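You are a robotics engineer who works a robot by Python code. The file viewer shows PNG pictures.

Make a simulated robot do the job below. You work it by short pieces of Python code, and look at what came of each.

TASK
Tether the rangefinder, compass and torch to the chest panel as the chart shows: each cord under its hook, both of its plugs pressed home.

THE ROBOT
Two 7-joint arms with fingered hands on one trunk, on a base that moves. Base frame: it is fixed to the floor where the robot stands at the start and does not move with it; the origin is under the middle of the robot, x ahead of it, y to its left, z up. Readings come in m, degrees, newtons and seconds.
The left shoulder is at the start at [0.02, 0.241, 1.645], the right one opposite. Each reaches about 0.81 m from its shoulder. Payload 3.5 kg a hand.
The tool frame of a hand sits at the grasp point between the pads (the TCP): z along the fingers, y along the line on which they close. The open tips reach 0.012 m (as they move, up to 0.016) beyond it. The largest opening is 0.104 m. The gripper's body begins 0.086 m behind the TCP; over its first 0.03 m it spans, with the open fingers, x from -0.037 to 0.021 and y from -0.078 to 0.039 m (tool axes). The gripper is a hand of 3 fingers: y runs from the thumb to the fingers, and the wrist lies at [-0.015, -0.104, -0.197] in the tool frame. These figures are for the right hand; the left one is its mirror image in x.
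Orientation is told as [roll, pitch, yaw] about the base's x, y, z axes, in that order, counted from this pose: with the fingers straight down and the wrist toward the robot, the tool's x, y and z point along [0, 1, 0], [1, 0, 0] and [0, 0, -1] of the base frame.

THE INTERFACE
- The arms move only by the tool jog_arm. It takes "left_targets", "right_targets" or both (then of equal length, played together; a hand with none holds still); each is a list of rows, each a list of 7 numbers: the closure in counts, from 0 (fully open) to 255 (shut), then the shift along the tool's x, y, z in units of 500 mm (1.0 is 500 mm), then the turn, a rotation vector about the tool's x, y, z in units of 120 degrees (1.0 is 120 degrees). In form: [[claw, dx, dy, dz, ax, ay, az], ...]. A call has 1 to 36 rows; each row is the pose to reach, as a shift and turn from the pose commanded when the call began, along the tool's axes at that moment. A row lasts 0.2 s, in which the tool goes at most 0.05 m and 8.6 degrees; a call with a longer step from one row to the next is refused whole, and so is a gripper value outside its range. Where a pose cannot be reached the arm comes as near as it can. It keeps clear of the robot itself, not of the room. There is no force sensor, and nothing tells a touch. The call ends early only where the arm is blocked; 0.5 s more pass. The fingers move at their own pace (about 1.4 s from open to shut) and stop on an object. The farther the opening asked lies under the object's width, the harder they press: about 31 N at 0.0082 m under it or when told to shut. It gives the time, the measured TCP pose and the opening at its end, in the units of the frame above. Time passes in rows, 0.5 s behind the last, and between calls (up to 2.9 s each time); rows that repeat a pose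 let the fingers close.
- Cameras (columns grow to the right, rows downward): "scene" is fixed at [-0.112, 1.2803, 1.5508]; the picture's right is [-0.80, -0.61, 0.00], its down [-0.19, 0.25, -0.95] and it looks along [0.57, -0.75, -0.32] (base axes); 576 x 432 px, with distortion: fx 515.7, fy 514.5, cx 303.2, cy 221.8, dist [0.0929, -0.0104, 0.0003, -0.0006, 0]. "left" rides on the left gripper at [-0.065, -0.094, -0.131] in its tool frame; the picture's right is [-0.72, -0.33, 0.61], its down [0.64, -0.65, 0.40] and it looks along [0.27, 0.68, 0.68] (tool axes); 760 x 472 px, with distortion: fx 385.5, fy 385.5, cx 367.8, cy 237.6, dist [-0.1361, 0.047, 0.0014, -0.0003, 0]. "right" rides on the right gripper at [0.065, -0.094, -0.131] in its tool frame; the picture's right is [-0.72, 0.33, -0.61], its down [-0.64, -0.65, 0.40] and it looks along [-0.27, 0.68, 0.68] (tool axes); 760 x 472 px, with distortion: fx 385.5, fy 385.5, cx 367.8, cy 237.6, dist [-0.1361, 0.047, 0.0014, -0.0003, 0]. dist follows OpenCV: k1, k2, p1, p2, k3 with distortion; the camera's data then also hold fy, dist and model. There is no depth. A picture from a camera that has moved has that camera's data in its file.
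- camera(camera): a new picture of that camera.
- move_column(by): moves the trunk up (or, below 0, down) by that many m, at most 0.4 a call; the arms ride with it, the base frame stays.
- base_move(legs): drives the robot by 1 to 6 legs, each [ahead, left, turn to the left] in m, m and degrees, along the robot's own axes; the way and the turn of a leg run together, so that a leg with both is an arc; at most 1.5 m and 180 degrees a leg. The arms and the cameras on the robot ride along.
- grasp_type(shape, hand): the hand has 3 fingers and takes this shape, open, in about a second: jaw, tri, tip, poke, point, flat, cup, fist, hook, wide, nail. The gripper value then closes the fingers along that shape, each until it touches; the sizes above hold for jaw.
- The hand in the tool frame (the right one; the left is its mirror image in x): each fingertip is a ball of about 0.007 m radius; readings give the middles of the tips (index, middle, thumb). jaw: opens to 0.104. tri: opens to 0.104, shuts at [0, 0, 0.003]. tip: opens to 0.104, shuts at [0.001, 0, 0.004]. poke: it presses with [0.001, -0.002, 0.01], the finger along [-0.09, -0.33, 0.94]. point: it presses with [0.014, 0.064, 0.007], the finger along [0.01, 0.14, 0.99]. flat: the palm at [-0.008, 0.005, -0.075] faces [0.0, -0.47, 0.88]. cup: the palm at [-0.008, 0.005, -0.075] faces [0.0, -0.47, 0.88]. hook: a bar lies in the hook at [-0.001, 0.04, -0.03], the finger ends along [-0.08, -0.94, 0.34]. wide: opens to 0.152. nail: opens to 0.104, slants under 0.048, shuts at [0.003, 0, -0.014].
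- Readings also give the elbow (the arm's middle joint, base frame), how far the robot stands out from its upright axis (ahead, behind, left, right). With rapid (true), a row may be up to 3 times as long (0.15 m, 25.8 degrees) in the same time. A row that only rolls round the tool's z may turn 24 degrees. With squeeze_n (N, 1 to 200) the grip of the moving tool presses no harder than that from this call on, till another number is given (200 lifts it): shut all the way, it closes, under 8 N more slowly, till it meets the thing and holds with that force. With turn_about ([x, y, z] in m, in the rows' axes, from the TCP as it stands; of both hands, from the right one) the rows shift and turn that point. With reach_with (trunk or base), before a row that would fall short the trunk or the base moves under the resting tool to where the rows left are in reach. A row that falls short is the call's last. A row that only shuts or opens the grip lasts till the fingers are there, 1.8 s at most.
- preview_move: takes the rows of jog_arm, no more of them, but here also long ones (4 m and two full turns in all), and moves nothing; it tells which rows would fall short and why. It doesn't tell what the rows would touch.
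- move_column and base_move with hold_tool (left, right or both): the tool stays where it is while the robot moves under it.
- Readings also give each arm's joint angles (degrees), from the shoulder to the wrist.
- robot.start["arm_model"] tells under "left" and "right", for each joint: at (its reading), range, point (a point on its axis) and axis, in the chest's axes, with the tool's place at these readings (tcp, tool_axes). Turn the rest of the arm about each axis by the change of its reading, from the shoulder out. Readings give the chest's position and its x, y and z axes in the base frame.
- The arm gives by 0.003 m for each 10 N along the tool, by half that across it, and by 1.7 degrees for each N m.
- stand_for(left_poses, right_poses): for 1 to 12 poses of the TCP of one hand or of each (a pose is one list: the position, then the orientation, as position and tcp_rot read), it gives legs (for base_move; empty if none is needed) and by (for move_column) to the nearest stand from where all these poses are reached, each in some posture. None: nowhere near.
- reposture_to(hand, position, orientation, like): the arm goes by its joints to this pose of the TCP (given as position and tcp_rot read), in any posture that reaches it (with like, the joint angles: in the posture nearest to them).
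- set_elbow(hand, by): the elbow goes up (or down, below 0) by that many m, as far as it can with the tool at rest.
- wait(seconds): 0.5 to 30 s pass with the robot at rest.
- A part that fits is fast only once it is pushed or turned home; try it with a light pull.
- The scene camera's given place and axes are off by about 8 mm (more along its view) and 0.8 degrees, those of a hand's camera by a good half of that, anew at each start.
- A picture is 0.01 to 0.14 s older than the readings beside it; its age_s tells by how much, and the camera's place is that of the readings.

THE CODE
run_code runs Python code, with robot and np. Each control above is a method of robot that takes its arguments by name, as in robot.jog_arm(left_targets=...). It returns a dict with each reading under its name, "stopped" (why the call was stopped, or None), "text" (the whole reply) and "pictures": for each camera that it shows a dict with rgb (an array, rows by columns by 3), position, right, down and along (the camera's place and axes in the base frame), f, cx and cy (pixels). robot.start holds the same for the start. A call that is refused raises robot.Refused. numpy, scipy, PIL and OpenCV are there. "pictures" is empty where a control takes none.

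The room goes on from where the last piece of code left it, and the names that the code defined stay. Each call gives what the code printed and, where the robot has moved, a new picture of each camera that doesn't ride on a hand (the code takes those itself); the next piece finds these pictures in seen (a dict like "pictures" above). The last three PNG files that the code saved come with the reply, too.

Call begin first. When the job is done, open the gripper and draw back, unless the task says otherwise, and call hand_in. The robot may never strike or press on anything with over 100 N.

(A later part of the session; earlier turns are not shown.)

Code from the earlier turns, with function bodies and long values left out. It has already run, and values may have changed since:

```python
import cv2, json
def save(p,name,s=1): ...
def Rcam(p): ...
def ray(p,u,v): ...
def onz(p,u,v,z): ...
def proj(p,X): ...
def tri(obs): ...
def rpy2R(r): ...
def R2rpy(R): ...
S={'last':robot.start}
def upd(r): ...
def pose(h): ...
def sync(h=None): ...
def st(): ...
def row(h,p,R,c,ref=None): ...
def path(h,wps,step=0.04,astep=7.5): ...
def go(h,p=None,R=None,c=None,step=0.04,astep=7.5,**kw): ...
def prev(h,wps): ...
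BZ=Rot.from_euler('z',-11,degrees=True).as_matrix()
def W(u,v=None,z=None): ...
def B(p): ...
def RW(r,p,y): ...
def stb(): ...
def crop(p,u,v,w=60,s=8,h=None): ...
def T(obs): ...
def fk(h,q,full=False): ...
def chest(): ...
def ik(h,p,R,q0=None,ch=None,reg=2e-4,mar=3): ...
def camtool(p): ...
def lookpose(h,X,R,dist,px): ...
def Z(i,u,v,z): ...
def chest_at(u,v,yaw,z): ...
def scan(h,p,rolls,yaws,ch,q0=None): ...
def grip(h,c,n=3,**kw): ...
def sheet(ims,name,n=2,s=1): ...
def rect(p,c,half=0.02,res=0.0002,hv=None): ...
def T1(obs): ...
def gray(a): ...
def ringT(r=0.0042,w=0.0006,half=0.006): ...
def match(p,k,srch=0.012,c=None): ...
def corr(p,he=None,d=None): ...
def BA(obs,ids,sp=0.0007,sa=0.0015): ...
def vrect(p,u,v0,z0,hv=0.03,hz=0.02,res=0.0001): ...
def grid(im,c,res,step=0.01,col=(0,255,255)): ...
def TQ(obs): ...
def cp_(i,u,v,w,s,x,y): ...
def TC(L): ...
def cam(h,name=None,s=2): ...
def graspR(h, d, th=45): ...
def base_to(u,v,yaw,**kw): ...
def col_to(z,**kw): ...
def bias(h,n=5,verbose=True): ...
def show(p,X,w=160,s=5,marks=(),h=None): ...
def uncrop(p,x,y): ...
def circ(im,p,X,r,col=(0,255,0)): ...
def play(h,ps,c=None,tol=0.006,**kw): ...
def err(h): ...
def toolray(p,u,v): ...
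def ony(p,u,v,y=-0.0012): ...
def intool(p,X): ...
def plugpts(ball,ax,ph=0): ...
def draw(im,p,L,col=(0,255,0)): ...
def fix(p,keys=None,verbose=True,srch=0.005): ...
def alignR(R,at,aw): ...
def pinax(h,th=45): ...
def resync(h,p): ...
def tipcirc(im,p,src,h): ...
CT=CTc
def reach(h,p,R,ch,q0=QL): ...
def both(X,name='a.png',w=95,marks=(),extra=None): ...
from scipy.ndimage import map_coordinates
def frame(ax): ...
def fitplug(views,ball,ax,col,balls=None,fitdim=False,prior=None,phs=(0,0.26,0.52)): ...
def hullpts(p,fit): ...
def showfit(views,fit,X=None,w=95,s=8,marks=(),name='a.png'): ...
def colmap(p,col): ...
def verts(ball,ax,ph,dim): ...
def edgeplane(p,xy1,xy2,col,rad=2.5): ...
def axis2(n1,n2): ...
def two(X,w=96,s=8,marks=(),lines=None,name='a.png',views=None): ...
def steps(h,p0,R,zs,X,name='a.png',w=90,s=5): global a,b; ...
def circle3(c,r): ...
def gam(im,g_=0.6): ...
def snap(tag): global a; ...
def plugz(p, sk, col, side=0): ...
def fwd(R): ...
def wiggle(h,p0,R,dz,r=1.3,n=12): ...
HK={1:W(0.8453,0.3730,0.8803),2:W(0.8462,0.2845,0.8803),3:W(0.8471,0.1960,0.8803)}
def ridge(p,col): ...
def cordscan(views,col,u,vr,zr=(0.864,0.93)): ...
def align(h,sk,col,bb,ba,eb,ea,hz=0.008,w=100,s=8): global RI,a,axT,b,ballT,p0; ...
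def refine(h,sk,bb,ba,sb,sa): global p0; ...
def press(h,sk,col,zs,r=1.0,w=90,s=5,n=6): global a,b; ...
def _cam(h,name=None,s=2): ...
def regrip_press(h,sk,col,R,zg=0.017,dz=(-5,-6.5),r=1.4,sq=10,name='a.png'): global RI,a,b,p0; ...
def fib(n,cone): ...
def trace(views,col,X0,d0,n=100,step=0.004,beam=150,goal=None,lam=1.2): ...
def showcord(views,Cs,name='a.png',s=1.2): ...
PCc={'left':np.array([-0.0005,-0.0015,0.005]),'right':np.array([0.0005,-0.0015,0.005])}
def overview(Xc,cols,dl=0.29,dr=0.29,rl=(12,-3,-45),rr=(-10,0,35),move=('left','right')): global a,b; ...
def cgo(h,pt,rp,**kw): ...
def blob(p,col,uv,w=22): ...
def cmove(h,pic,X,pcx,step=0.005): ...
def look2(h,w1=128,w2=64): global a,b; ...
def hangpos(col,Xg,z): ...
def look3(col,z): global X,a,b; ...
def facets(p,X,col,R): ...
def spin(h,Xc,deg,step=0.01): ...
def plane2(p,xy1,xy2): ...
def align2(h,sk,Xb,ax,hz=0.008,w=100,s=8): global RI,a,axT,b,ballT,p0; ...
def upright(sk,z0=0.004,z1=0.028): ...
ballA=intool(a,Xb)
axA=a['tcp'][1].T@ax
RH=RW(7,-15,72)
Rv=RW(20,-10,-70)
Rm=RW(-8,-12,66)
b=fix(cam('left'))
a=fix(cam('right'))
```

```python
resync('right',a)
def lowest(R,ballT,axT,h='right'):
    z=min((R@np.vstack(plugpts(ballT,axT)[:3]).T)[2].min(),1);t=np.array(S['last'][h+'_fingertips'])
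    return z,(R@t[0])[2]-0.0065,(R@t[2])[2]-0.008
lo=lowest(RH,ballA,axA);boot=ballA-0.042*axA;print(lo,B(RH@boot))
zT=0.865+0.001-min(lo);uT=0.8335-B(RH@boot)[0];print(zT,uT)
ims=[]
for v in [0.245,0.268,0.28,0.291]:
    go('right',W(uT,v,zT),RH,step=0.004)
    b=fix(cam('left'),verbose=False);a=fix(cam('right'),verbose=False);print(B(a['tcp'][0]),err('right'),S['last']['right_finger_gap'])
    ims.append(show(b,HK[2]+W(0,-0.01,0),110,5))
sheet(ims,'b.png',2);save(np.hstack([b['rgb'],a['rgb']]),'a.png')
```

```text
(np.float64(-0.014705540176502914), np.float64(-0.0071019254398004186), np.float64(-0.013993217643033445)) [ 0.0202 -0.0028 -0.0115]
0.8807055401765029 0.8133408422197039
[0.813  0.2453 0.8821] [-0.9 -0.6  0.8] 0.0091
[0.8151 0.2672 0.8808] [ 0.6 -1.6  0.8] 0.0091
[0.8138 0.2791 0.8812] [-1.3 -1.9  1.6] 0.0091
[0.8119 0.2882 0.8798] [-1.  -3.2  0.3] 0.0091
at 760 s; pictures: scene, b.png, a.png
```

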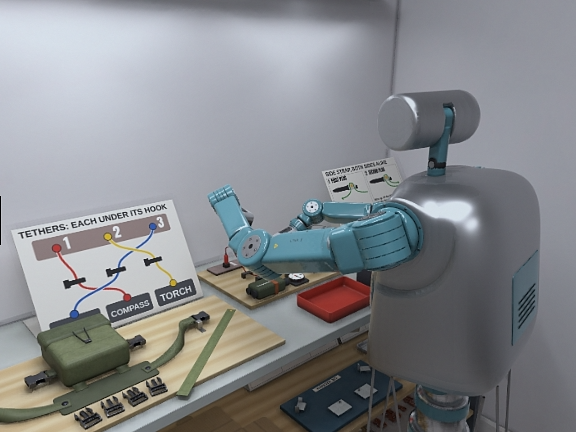

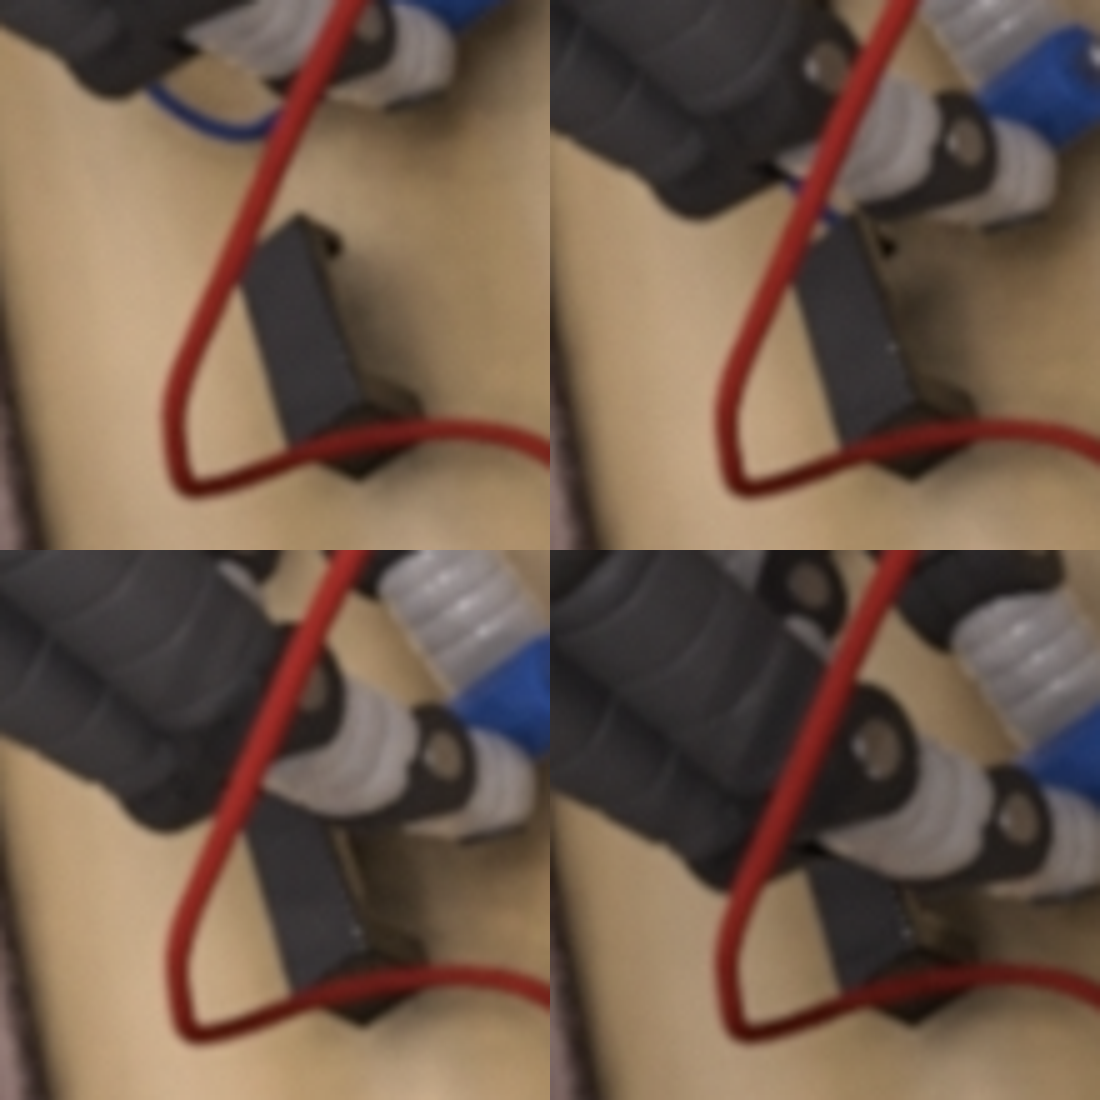

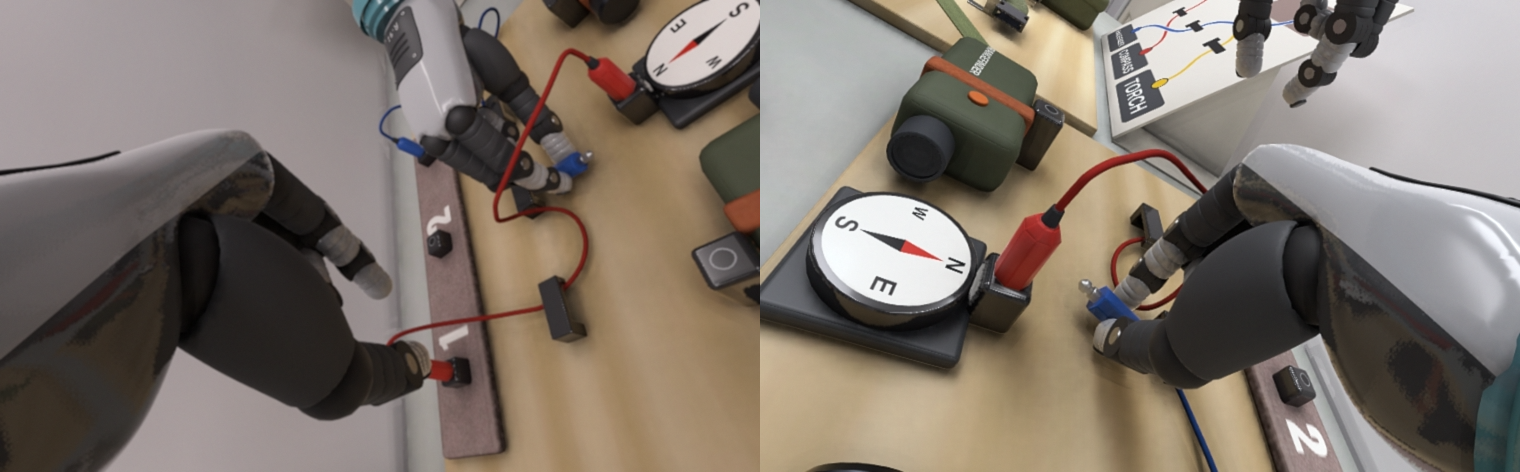

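```python
for uv in [(1178-760,391),(1195-760,425),(1213-760,468)]: print(B(onz(a,*uv,0.8667)))
print(B(a['tcp'][0]+a['tcp'][1]@boot))
def hookL(k):
    c=B(HK[k]);L=[]
    for z in (0.880,): L.append(np.array([W(c[0]+s*0.007,c[1]+t*0.0175,z) for s,t in [(1,1),(1,-1),(-1,-1),(-1,1),(1,1)]]))
    L.append(np.array([W(c[0]+s*0.007,c[1]-0.0175,z) for s,z in [(1,0.88),(1,0.871),(-1,0.871),(-1,0.88)]]))
    return L
save(draw(show(a,HK[2],200,5),a,hookL(2)+hookL(3)),'a.png')
for rp,dist in [((0,-20,-100),0.26),((20,-25,-110),0.26),((35,-20,-110),0.24),((45,-20,-100),0.24),((30,10,-20),0.28),((45,0,-40),0.26)]:
    R=RW(*rp);p=lookpose('left',HK[2],R,dist,(520,150));q,e1,e2,pts=ik('left',p,R);print(rp,B(p).round(3),B(p+R@CT['left'][0]).round(3),q.round(0),round(e1,4))
```

```text
[0.8527 0.2681 0.8667]
[0.8597 0.2527 0.8667]
[0.8657 0.2343 0.8667]
[0.832  0.2854 0.8683]
(0, -20, -100) [0.959 0.369 0.919] [0.923 0.498 1.008] [  81.   -8.  -44.   11.   95.  -60. -103.] 0.1091
(20, -25, -110) [0.949 0.372 0.936] [0.897 0.515 0.989] [  81.   -6.  -47.   11.  107.  -61. -121.] 0.0897
(35, -20, -110) [0.922 0.363 0.95 ] [0.845 0.5   0.986] [  81.   -7.  -48.   11.  111.  -59. -130.] 0.0534
(45, -20, -100) [0.89  0.381 0.956] [0.779 0.496 0.972] [  77.   -6.  -29.   11.   99.  -59. -135.] 0.0101
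(30, 10, -20) [0.792 0.35  1.019] [0.69  0.267 1.112] [ 82. -14. -61.  55.  23. -91.  11.] 0.0
(45, 0, -40) [0.794 0.352 0.999] [0.647 0.306 1.046] [ 64.  -4. -59.  82.   2. -81.  -5.] 0.0
at 760 s; pictures: a.png
```

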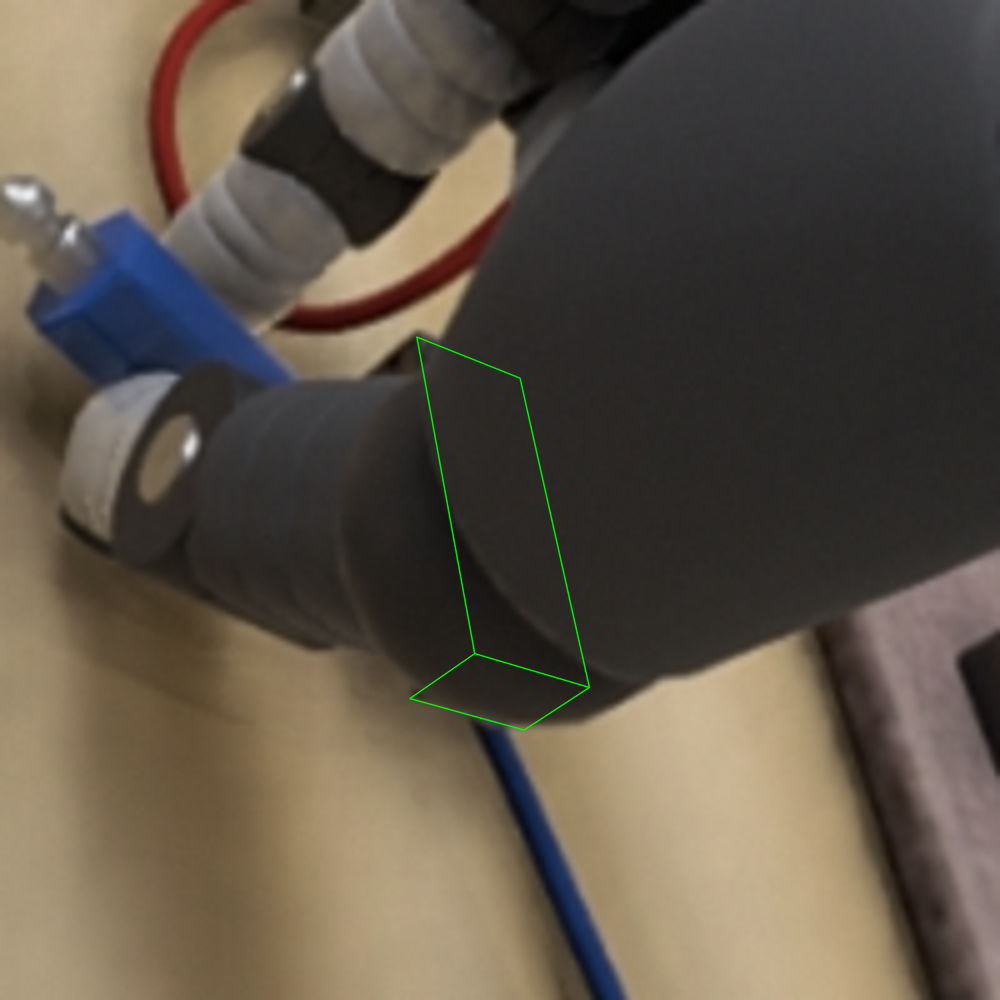

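```python
for u in [0.77,0.78,0.79,0.80,0.81]:
    print(u,cordscan([b,a],'red',u,(0.27,0.36),(0.92,0.98)))
for uv in [(530,122),(512,168),(500,200),(497,217)]:
    print(uv,[B(onz(b,*uv,z)).round(3) for z in (0.93,0.945)])
```

```text
0.77 (array([0.77  , 0.2945, 0.942 ]), 2.462)
0.78 (array([0.78  , 0.3055, 0.944 ]), 2.606)
0.79 (array([0.79  , 0.3135, 0.9445]), 2.691)
0.8 (array([0.8   , 0.318 , 0.9425]), 2.473)
0.81 (array([0.81  , 0.3225, 0.939 ]), 2.517)
(530, 122) [array([0.796, 0.295, 0.93 ]), array([0.788, 0.312, 0.945])]
(512, 168) [array([0.815, 0.314, 0.93 ]), array([0.806, 0.329, 0.945])]
(500, 200) [array([0.828, 0.328, 0.93 ]), array([0.817, 0.341, 0.945])]
(497, 217) [array([0.833, 0.336, 0.93 ]), array([0.822, 0.349, 0.945])]
at 760 s; pictures: none, as the robot has not moved
```

```python
go('right',W(uT,0.298,zT),RH,step=0.003)
ims=[]
for X in [(0.806,0.298,0.893),(0.803,0.294,0.912),(0.808,0.290,0.935)]:
    go('right',W(X),RH,step=0.003)
    b=fix(cam('left'),verbose=False);a=fix(cam('right'),verbose=False);print(B(a['tcp'][0]),err('right'),S['last']['right_finger_gap'])
    ims+=[show(b,HK[2]+W(0,-0.0,0.01),128,4),show(a,HK[2]+W(-0.01,-0.0,0.01),170,3)]
ims=[cv2.resize(i,(512,512)) for i in ims]
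sheet(ims[0::2]+ims[1::2],'b.png',3);save(np.hstack([b['rgb'],a['rgb']]),'a.png')
```

```text
[0.8055 0.2978 0.8919] [-1.5 -0.8  0.7] 0.0091
[0.8014 0.2952 0.9134] [-1.6 -0.2  1.9] 0.0091
[0.8064 0.2902 0.9342] [-1.7 -1.   0.3] 0.009
at 768 s; pictures: scene, b.png, a.png
```

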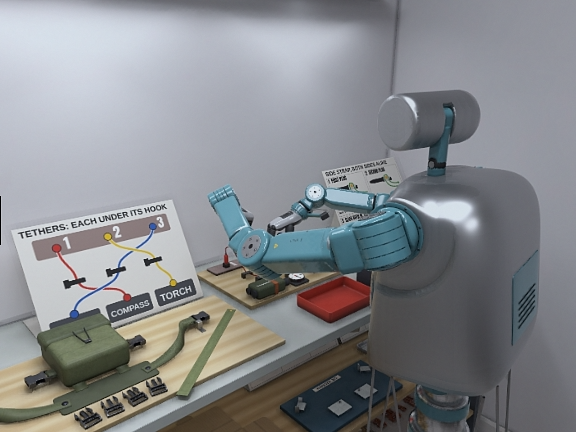

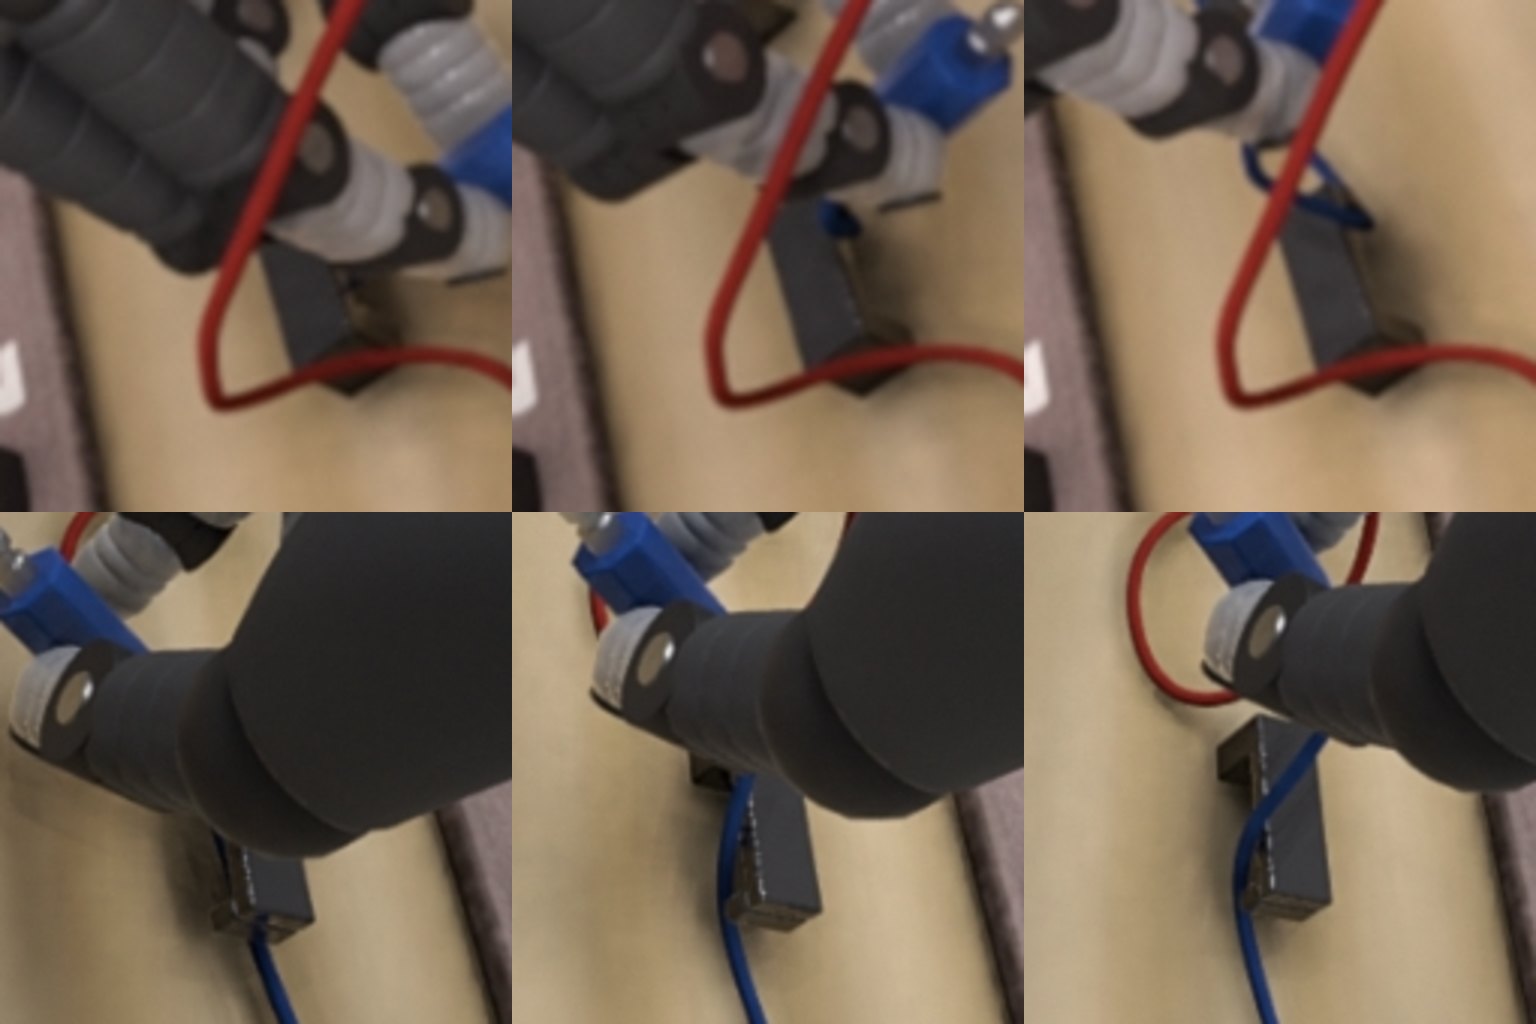

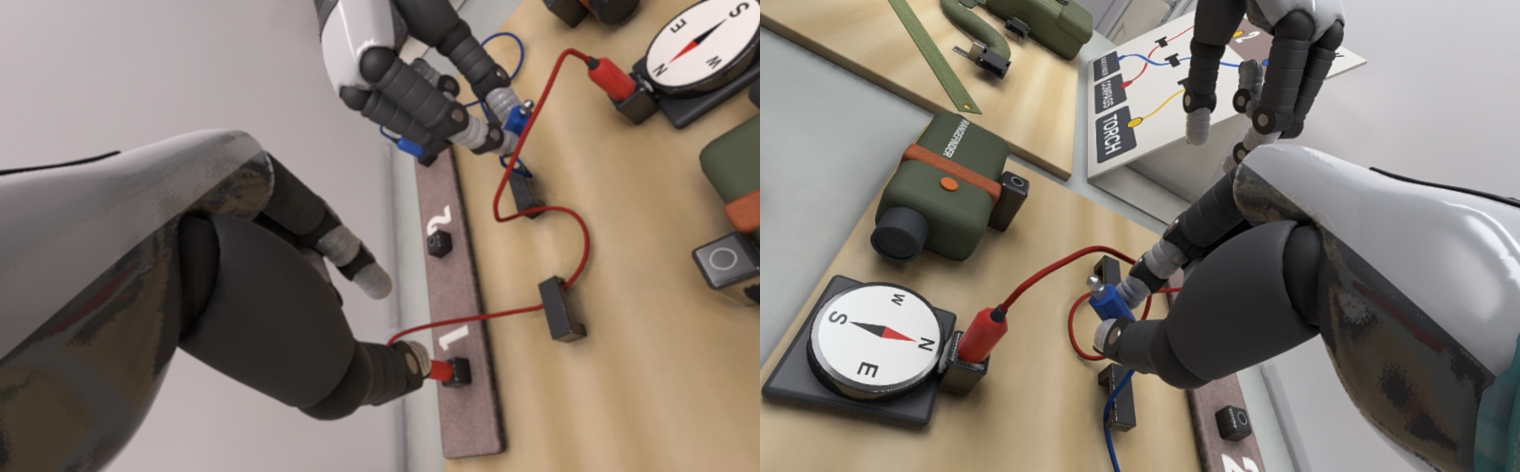

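```python
go('right',W(0.825,0.25,0.965),RH,step=0.008)
go('right',W(0.845,0.196,0.94),RW(0,0,30),step=0.01,astep=6)
go('right',W(0.847,0.196,0.92),RW(-10,0,0),step=0.01,astep=6)
Rv=RW(35,-10,-70);pv=lookpose('left',HK[3]+[0,0,0.01],Rv,0.27,(500,140));print(B(pv),ik('left',pv,Rv)[1],B(pv+Rv@CT['left'][0]))
go('left',pv+[0,0,0.02],Rv,step=0.02)
b=fix(cam('left'));a=fix(cam('right'));Xq=a['tcp'][0]+a['tcp'][1]@np.array([0.006,0,0.006]);both(Xq);stb()
```

```text
[0.8407 0.3187 0.9823] 5.331326079325117e-06 [0.6965 0.3661 1.0361]
fix ['s2', 'n1', 'n2'] [-0.5  0.6  0. ] [-0.02  0.02  0.03] res 0.175
fix ['s2', 'n2'] [-0.7 -0.6 -1. ] [-0.01  0.02  0.  ] res 0.075
left B [0.8414 0.318  1.0032] [ 34.8 -10.  -70.2] gap 0.0249 tip q [67.8, 0.6, -50.7, 68.3, 44.9, -52.1, -40.7] elb [0.476 0.555 1.077]
right B [0.8458 0.1947 0.9215] [-9.9 -0.2 -0.2] gap 0.0001 tip q [74.4, 28.2, -71.8, 80.6, 32.7, -81.9, 58.1] elb [ 0.577 -0.011  1.111]
t 775.6 base [0.1912 0.2735] 11.1 chest [0.2335 0.2849 1.2132] [0.9926, 0.0011, -0.1216] [-0.307, 0.447] [0.674, 0.24, 0.306, 0.433]
at 776 s; pictures: scene, a.png
```

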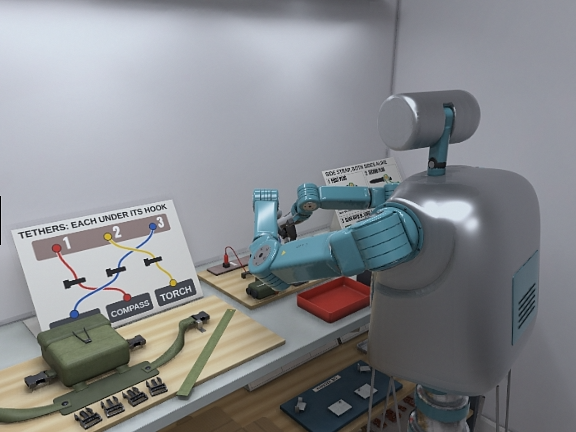

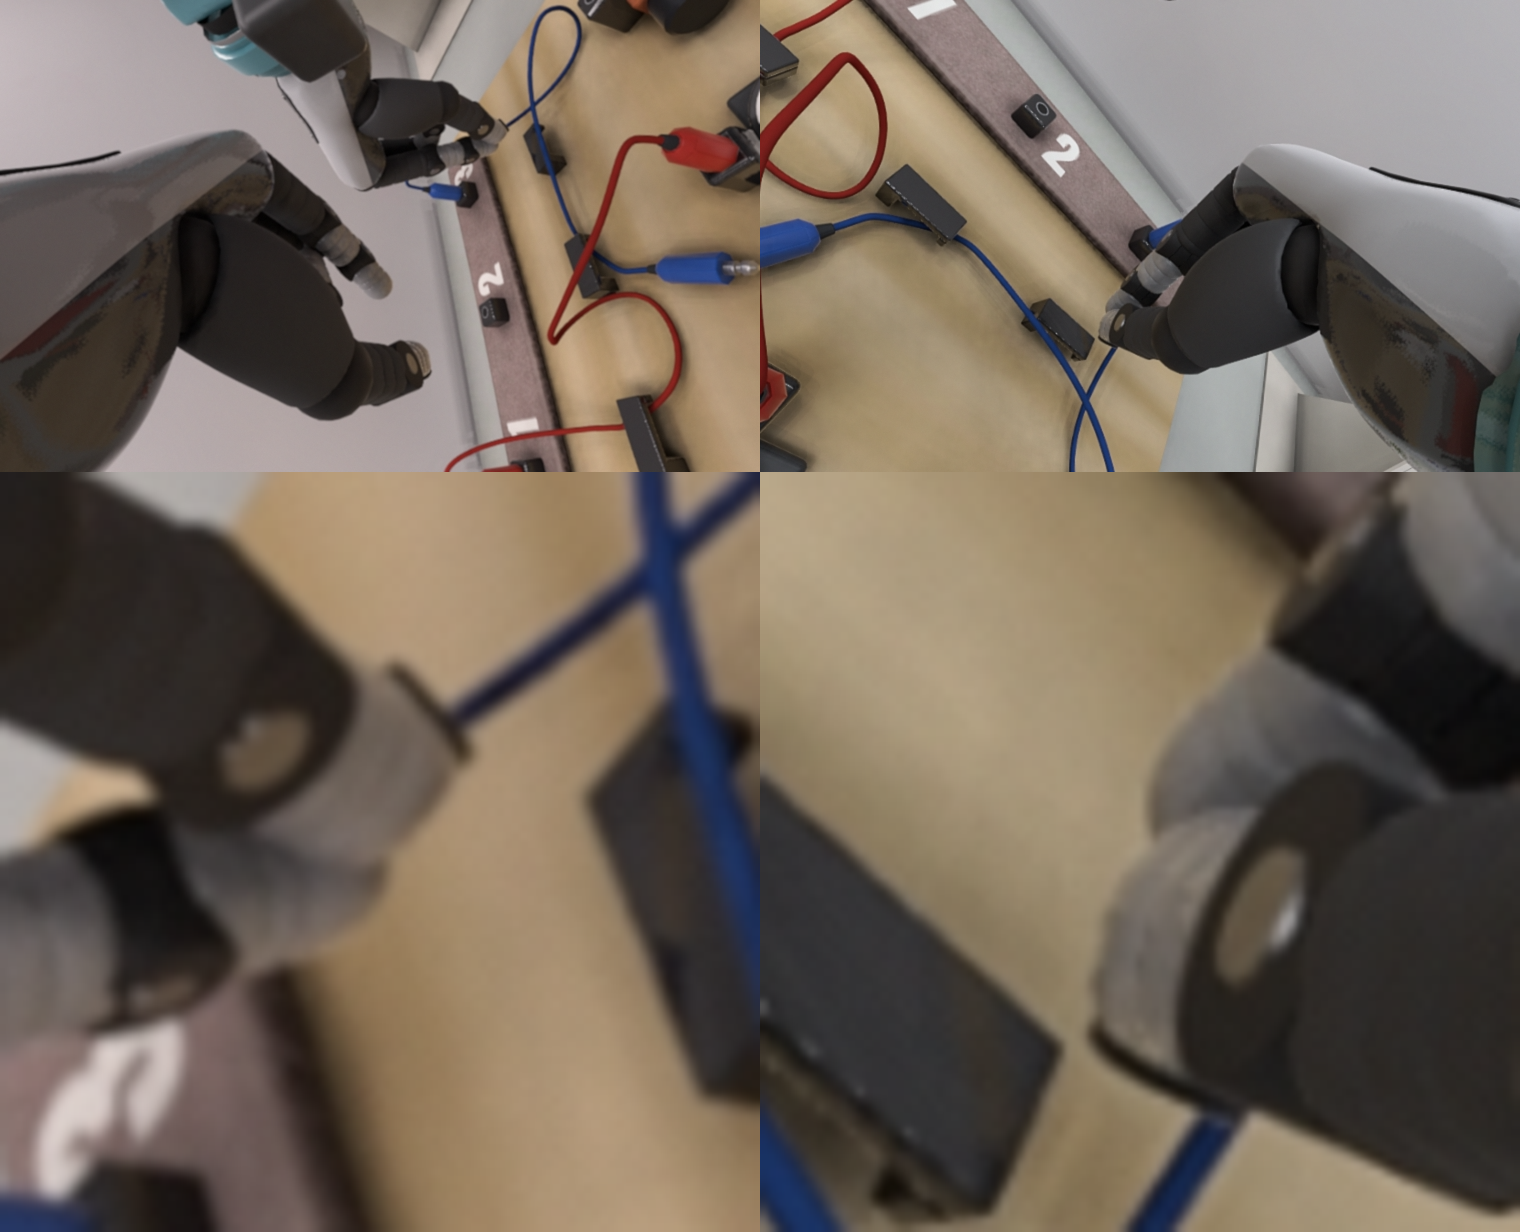

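```python
go('right',W(0.84,0.19,0.97),RW(-10,0,10),step=0.015,c=195)
Rv=RW(-15,-5,40);go('right',lookpose('right',W(0.84,0.23,0.87),Rv,0.27,(220,220)),Rv,step=0.02)
Rv=RW(15,-5,-55);go('left',lookpose('left',W(0.83,0.24,0.87),Rv,0.29,(540,200)),Rv,step=0.02)
b=fix(cam('left'));a=fix(cam('right'))
save(np.hstack([cv2.resize(b['rgb'][:,330:],None,fx=2,fy=2,interpolation=cv2.INTER_CUBIC),cv2.resize(a['rgb'][:,:430],None,fx=2,fy=2,interpolation=cv2.INTER_CUBIC)]),'b.png')
two(W(0.825,0.285,0.872),w=160,s=5)
```

```text
fix ['s2', 'to', 'n2'] [ 0.9 -0.1  0.4] [-0.02 -0.    0.04] res 0.05
fix ['s2', 'to', 'n1', 'n2', 'n3'] [ 0.4  0.5 -0. ] [ 0.03 -0.02 -0.02] res 0.175
at 780 s; pictures: scene, b.png, a.png
```

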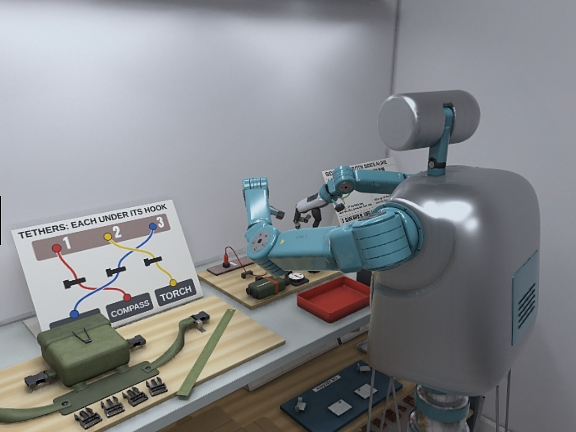

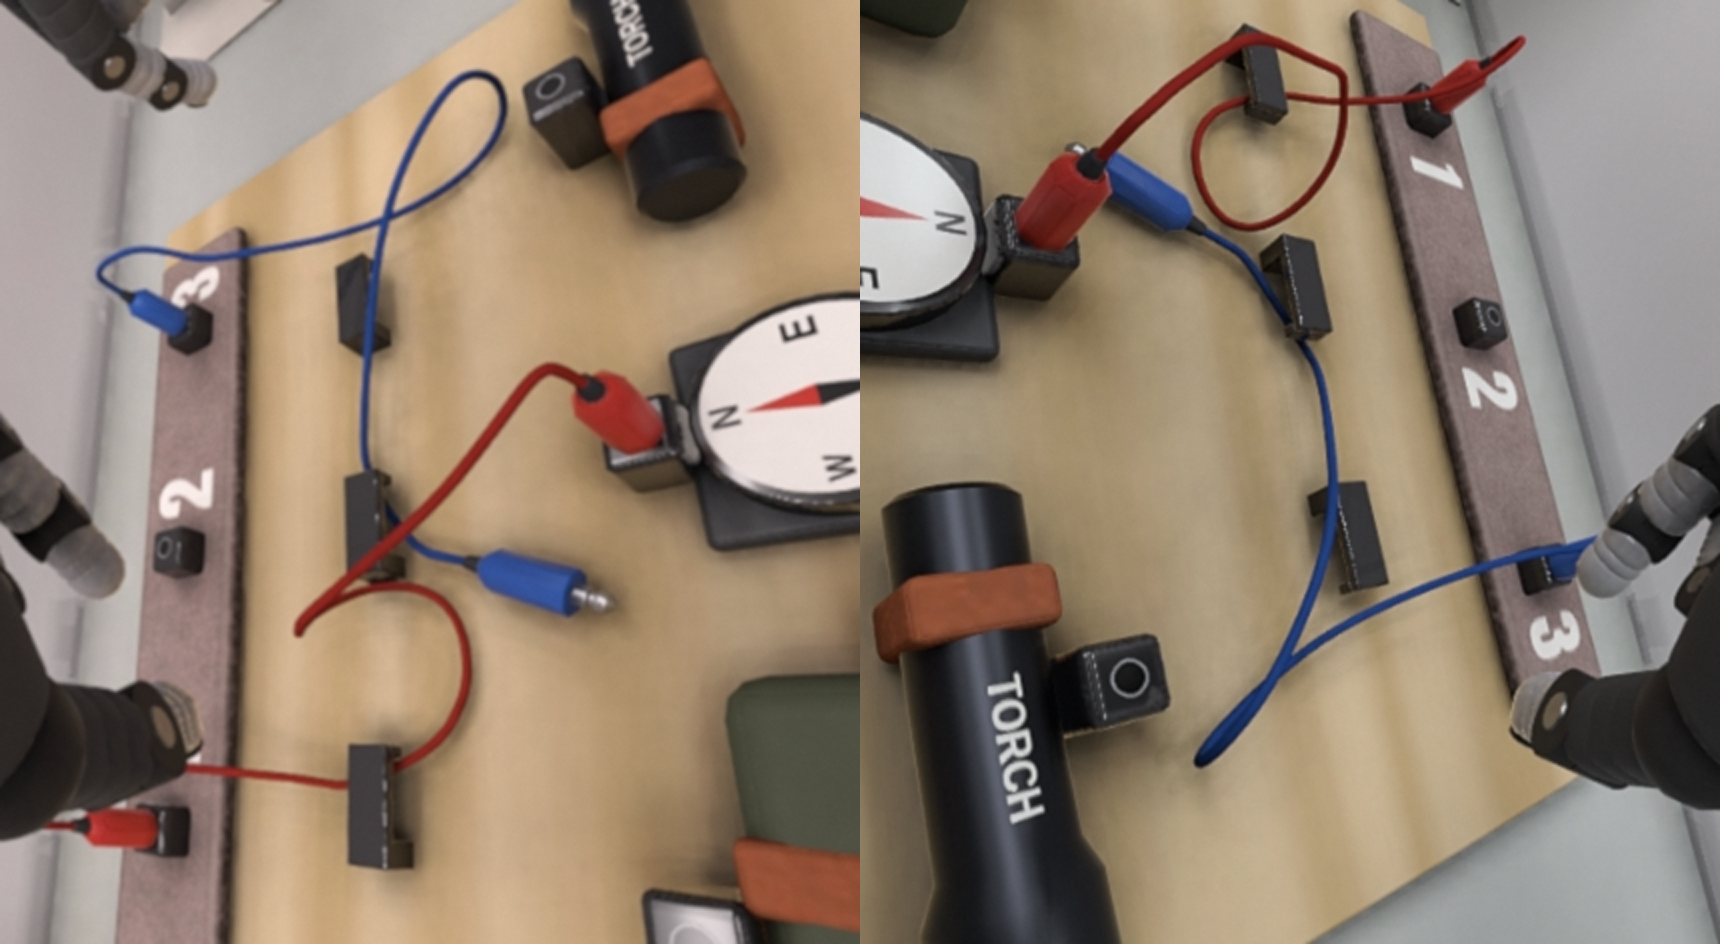

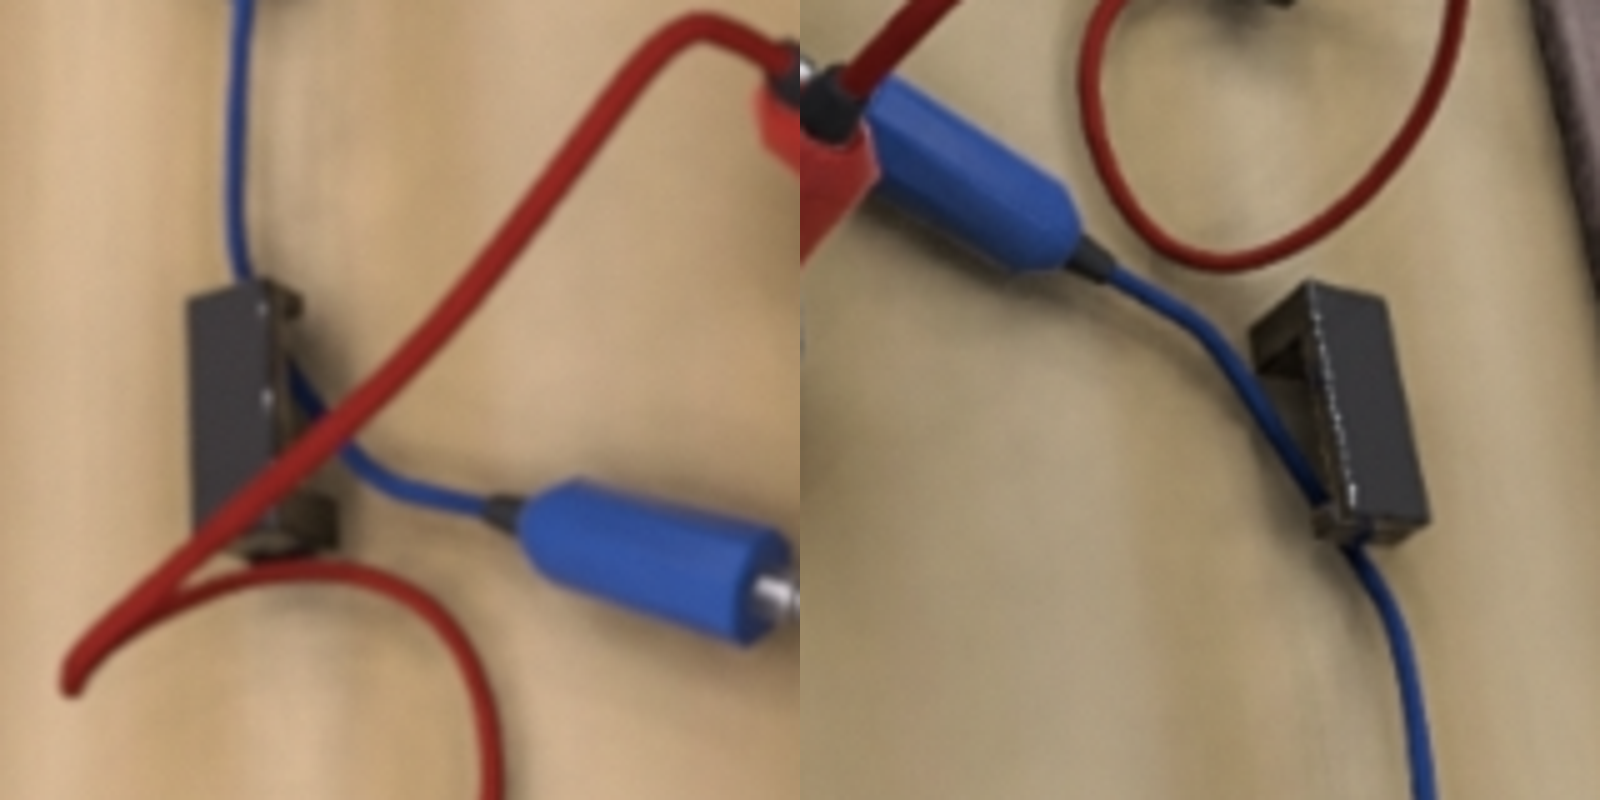

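```python
def vscan(views,col,v,ur,zr):
    uu=np.arange(ur[0],ur[1],0.0005);zz=np.arange(zr[0],zr[1],0.0005);U,Z_=np.meshgrid(uu,zz);X=np.stack([U,np.full_like(U,v),Z_],-1).reshape(-1,3)@BZ.T
    sc_=np.ones(len(X))
    for p in views:
        uv=proj(p,X);sc_*=np.clip(map_coordinates(ridge(p,col),[uv[:,1],uv[:,0]],order=1),0,None)
    k=np.argmax(sc_);return B(X[k]).round(4),round(float(sc_[k]),3)
# a third view with a baseline along u
b1=b;a1=a
Rv=RW(0,0,95);pv=lookpose('right',W(0.83,0.19,0.89),Rv,0.22,(220,220));print(B(pv),ik('right',pv,Rv)[1])
Rv=RW(-5,-10,75);pv=lookpose('right',W(0.83,0.19,0.89),Rv,0.22,(220,220));print(B(pv),ik('right',pv,Rv)[1])
go('right',pv,Rv,step=0.02);a=fix(cam('right'))
for v in np.arange(0.26,0.13,-0.01): print(vscan([b1,a1,a],'blue',v,(0.79,0.86),(0.865,0.93)))
save(a,'a.png',1.5)
```

```text
[0.9067 0.1682 0.9441] 0.02349992553267172
[0.8872 0.1349 0.9445] 3.2656433463062014e-05
fix ['s2', 'n1', 'n2', 'cc'] [ 0.  -0.2 -0.3] [ 0.01 -0.03 -0.01] res 0.2
(array([0.8495, 0.26  , 0.8705]), 0.535)
(array([0.847 , 0.25  , 0.8755]), 0.685)
(array([0.8425, 0.24  , 0.881 ]), 0.867)
(array([0.837, 0.23 , 0.887]), 1.078)
(array([0.831 , 0.22  , 0.8935]), 1.678)
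(array([0.825, 0.21 , 0.899]), 1.737)
(array([0.8185, 0.2   , 0.9045]), 1.38)
(array([0.8115, 0.19  , 0.9085]), 1.91)
(array([0.8035, 0.18  , 0.912 ]), 1.463)
(array([0.7955, 0.17  , 0.913 ]), 1.434)
(array([0.8165, 0.16  , 0.873 ]), 0.85)
(array([0.8005, 0.15  , 0.867 ]), 0.849)
(array([0.79 , 0.14 , 0.865]), 0.0)
at 781 s; pictures: scene, a.png
```

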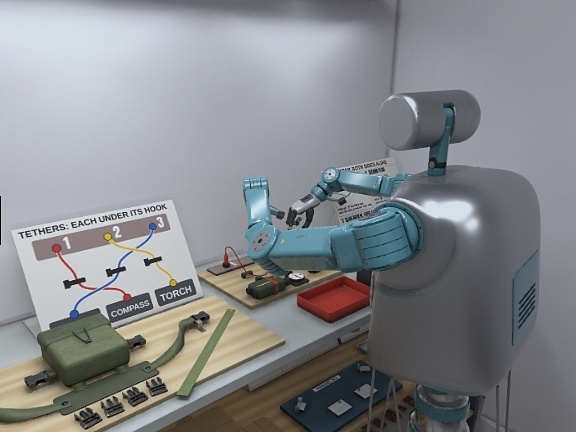

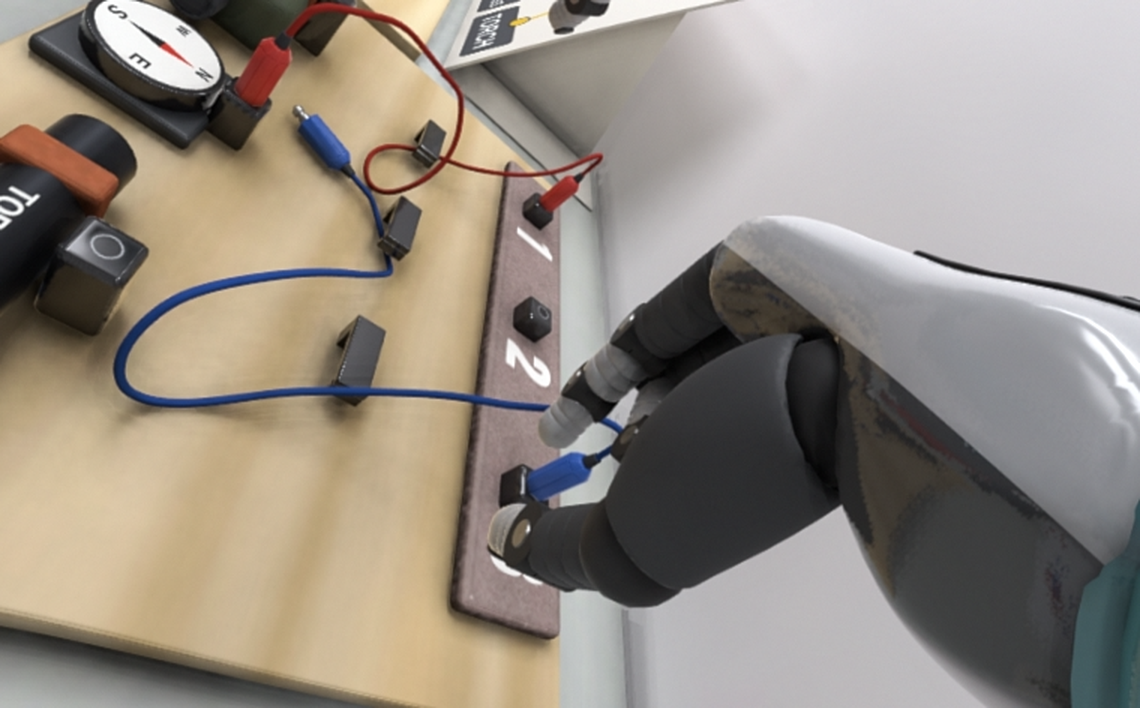

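```python
Rv=RW(25,-5,-60);go('left',lookpose('left',W(0.82,0.205,0.90),Rv,0.29,(520,130)),Rv,step=0.02)
go('right',W(0.85,0.17,0.96),RW(-5,-5,30),step=0.015,c=200)
Xc=np.array([0.822,0.205,0.902])
cgo('right',Xc+[0,0,0.03],(0,0,-25),step=0.012,astep=7)
a=fix(cam('right'));resync('right',a)
cgo('right',Xc,(0,0,-25),c=205)
b=fix(cam('left'));a=fix(cam('right'));Xq=a['tcp'][0]+a['tcp'][1]@PCc['right'];print(B(Xq));both(Xq,marks=[Xq,W(Xc)])
```

```text
fix ['s2', 'n2'] [-0.3 -0.4 -0.3] [-0.02  0.01  0.01] res 0.225
fix ['s2', 'to', 'rf', 'n1', 'n2'] [0.1 0.5 0.8] [ 0.01  0.08 -0.02] res 0.275
fix ['s2', 'n2', 'n3'] [ 0.4 -0.9  0.2] [-0.08 -0.    0.05] res 0.25
[0.8237 0.2043 0.9016]
at 788 s; pictures: scene, a.png
```

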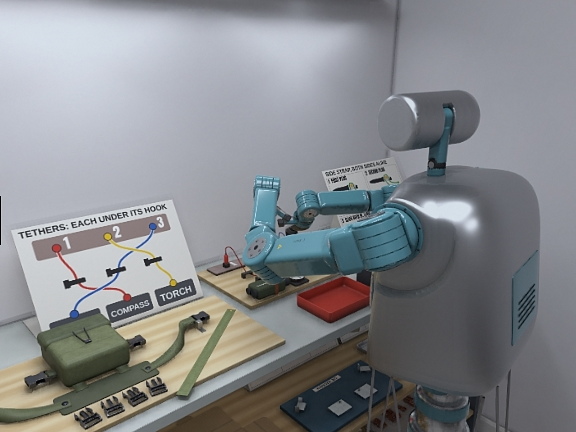

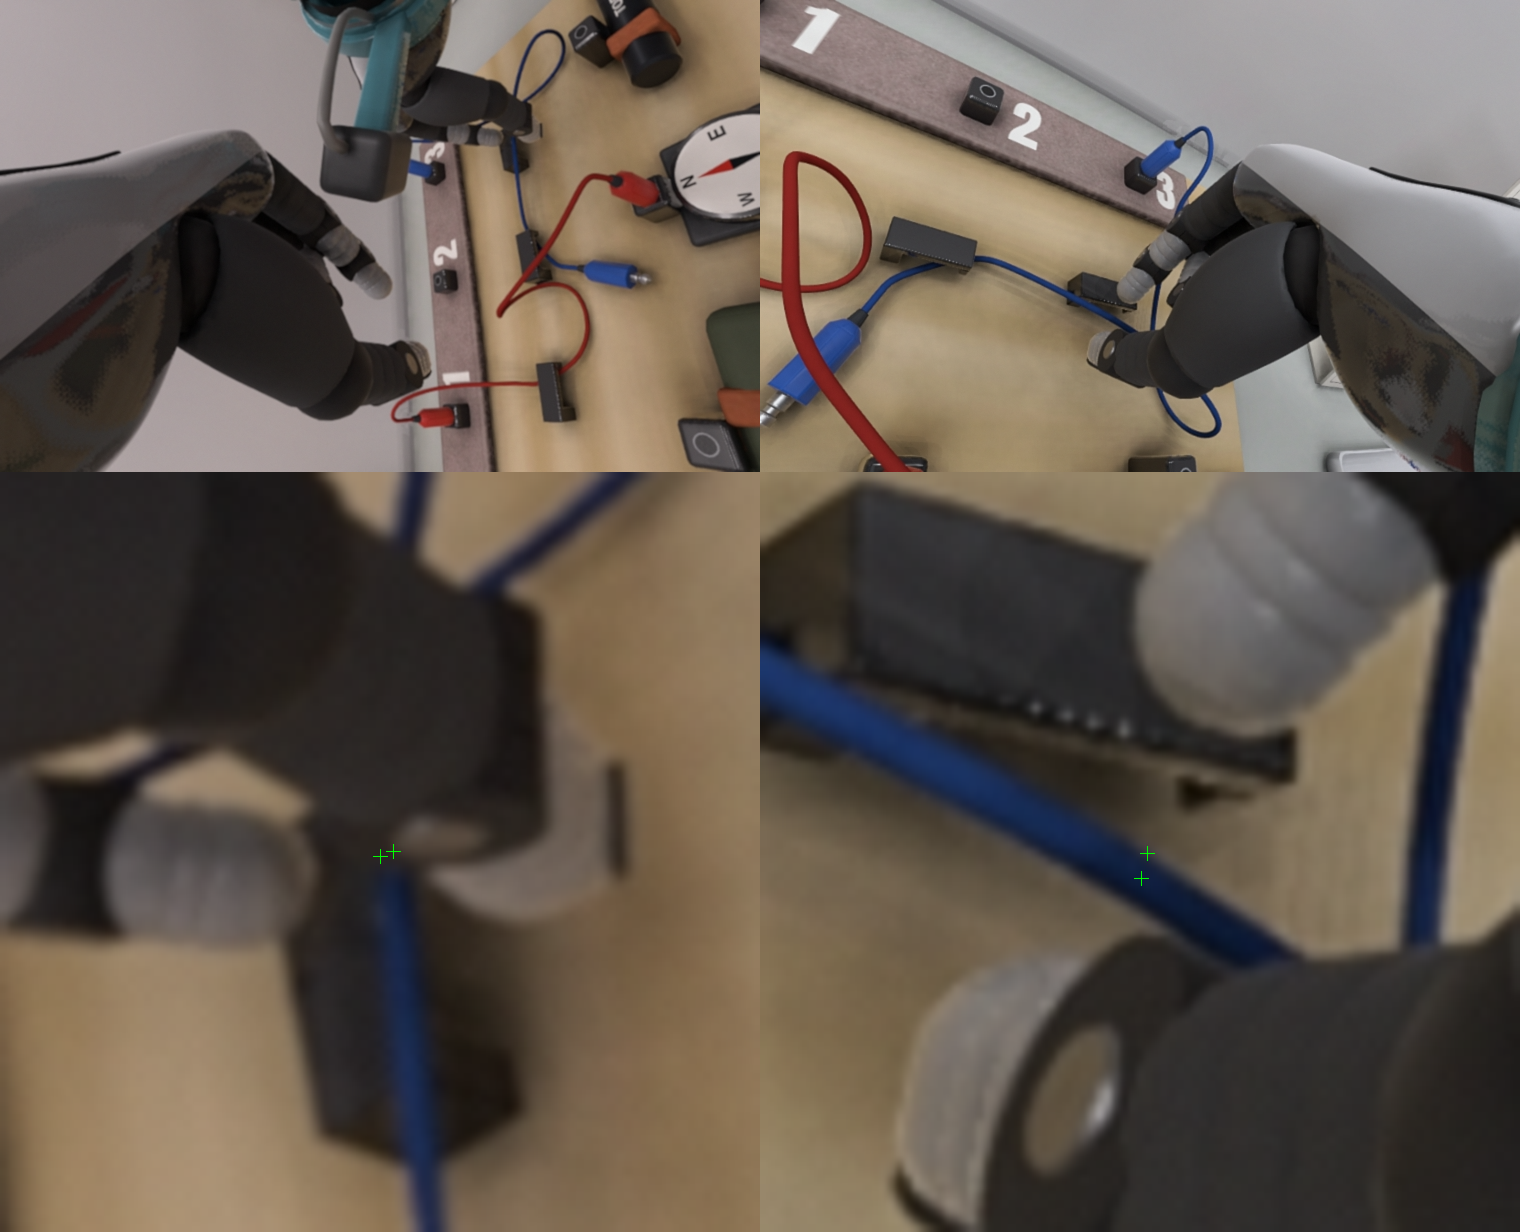

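```python
cgo('right',Xc+[-0.001,0.0005,-0.0015],(0,0,-25))
grip('right',255,5,squeeze_n=8)
cgo('right',(0.798,0.205,0.893),(0,0,-15),step=0.004)
b=fix(cam('left'),verbose=False);a=fix(cam('right'),verbose=False);i1=np.hstack([b['rgb'],a['rgb']])
cgo('right',(0.798,0.18,0.90),(0,0,-10),step=0.004)
b=fix(cam('left'),verbose=False);a=fix(cam('right'),verbose=False);save(np.vstack([i1,np.hstack([b['rgb'],a['rgb']])]),'a.png');print(S['last']['right_finger_gap'])
```

```text
right gap 0.0 [[0.0015, 0.0027, 0.0036], [-0.008, -0.0042, -0.0538], [-0.0002, -0.0049, 0.0033]]
0.0
at 794 s; pictures: scene, a.png
```

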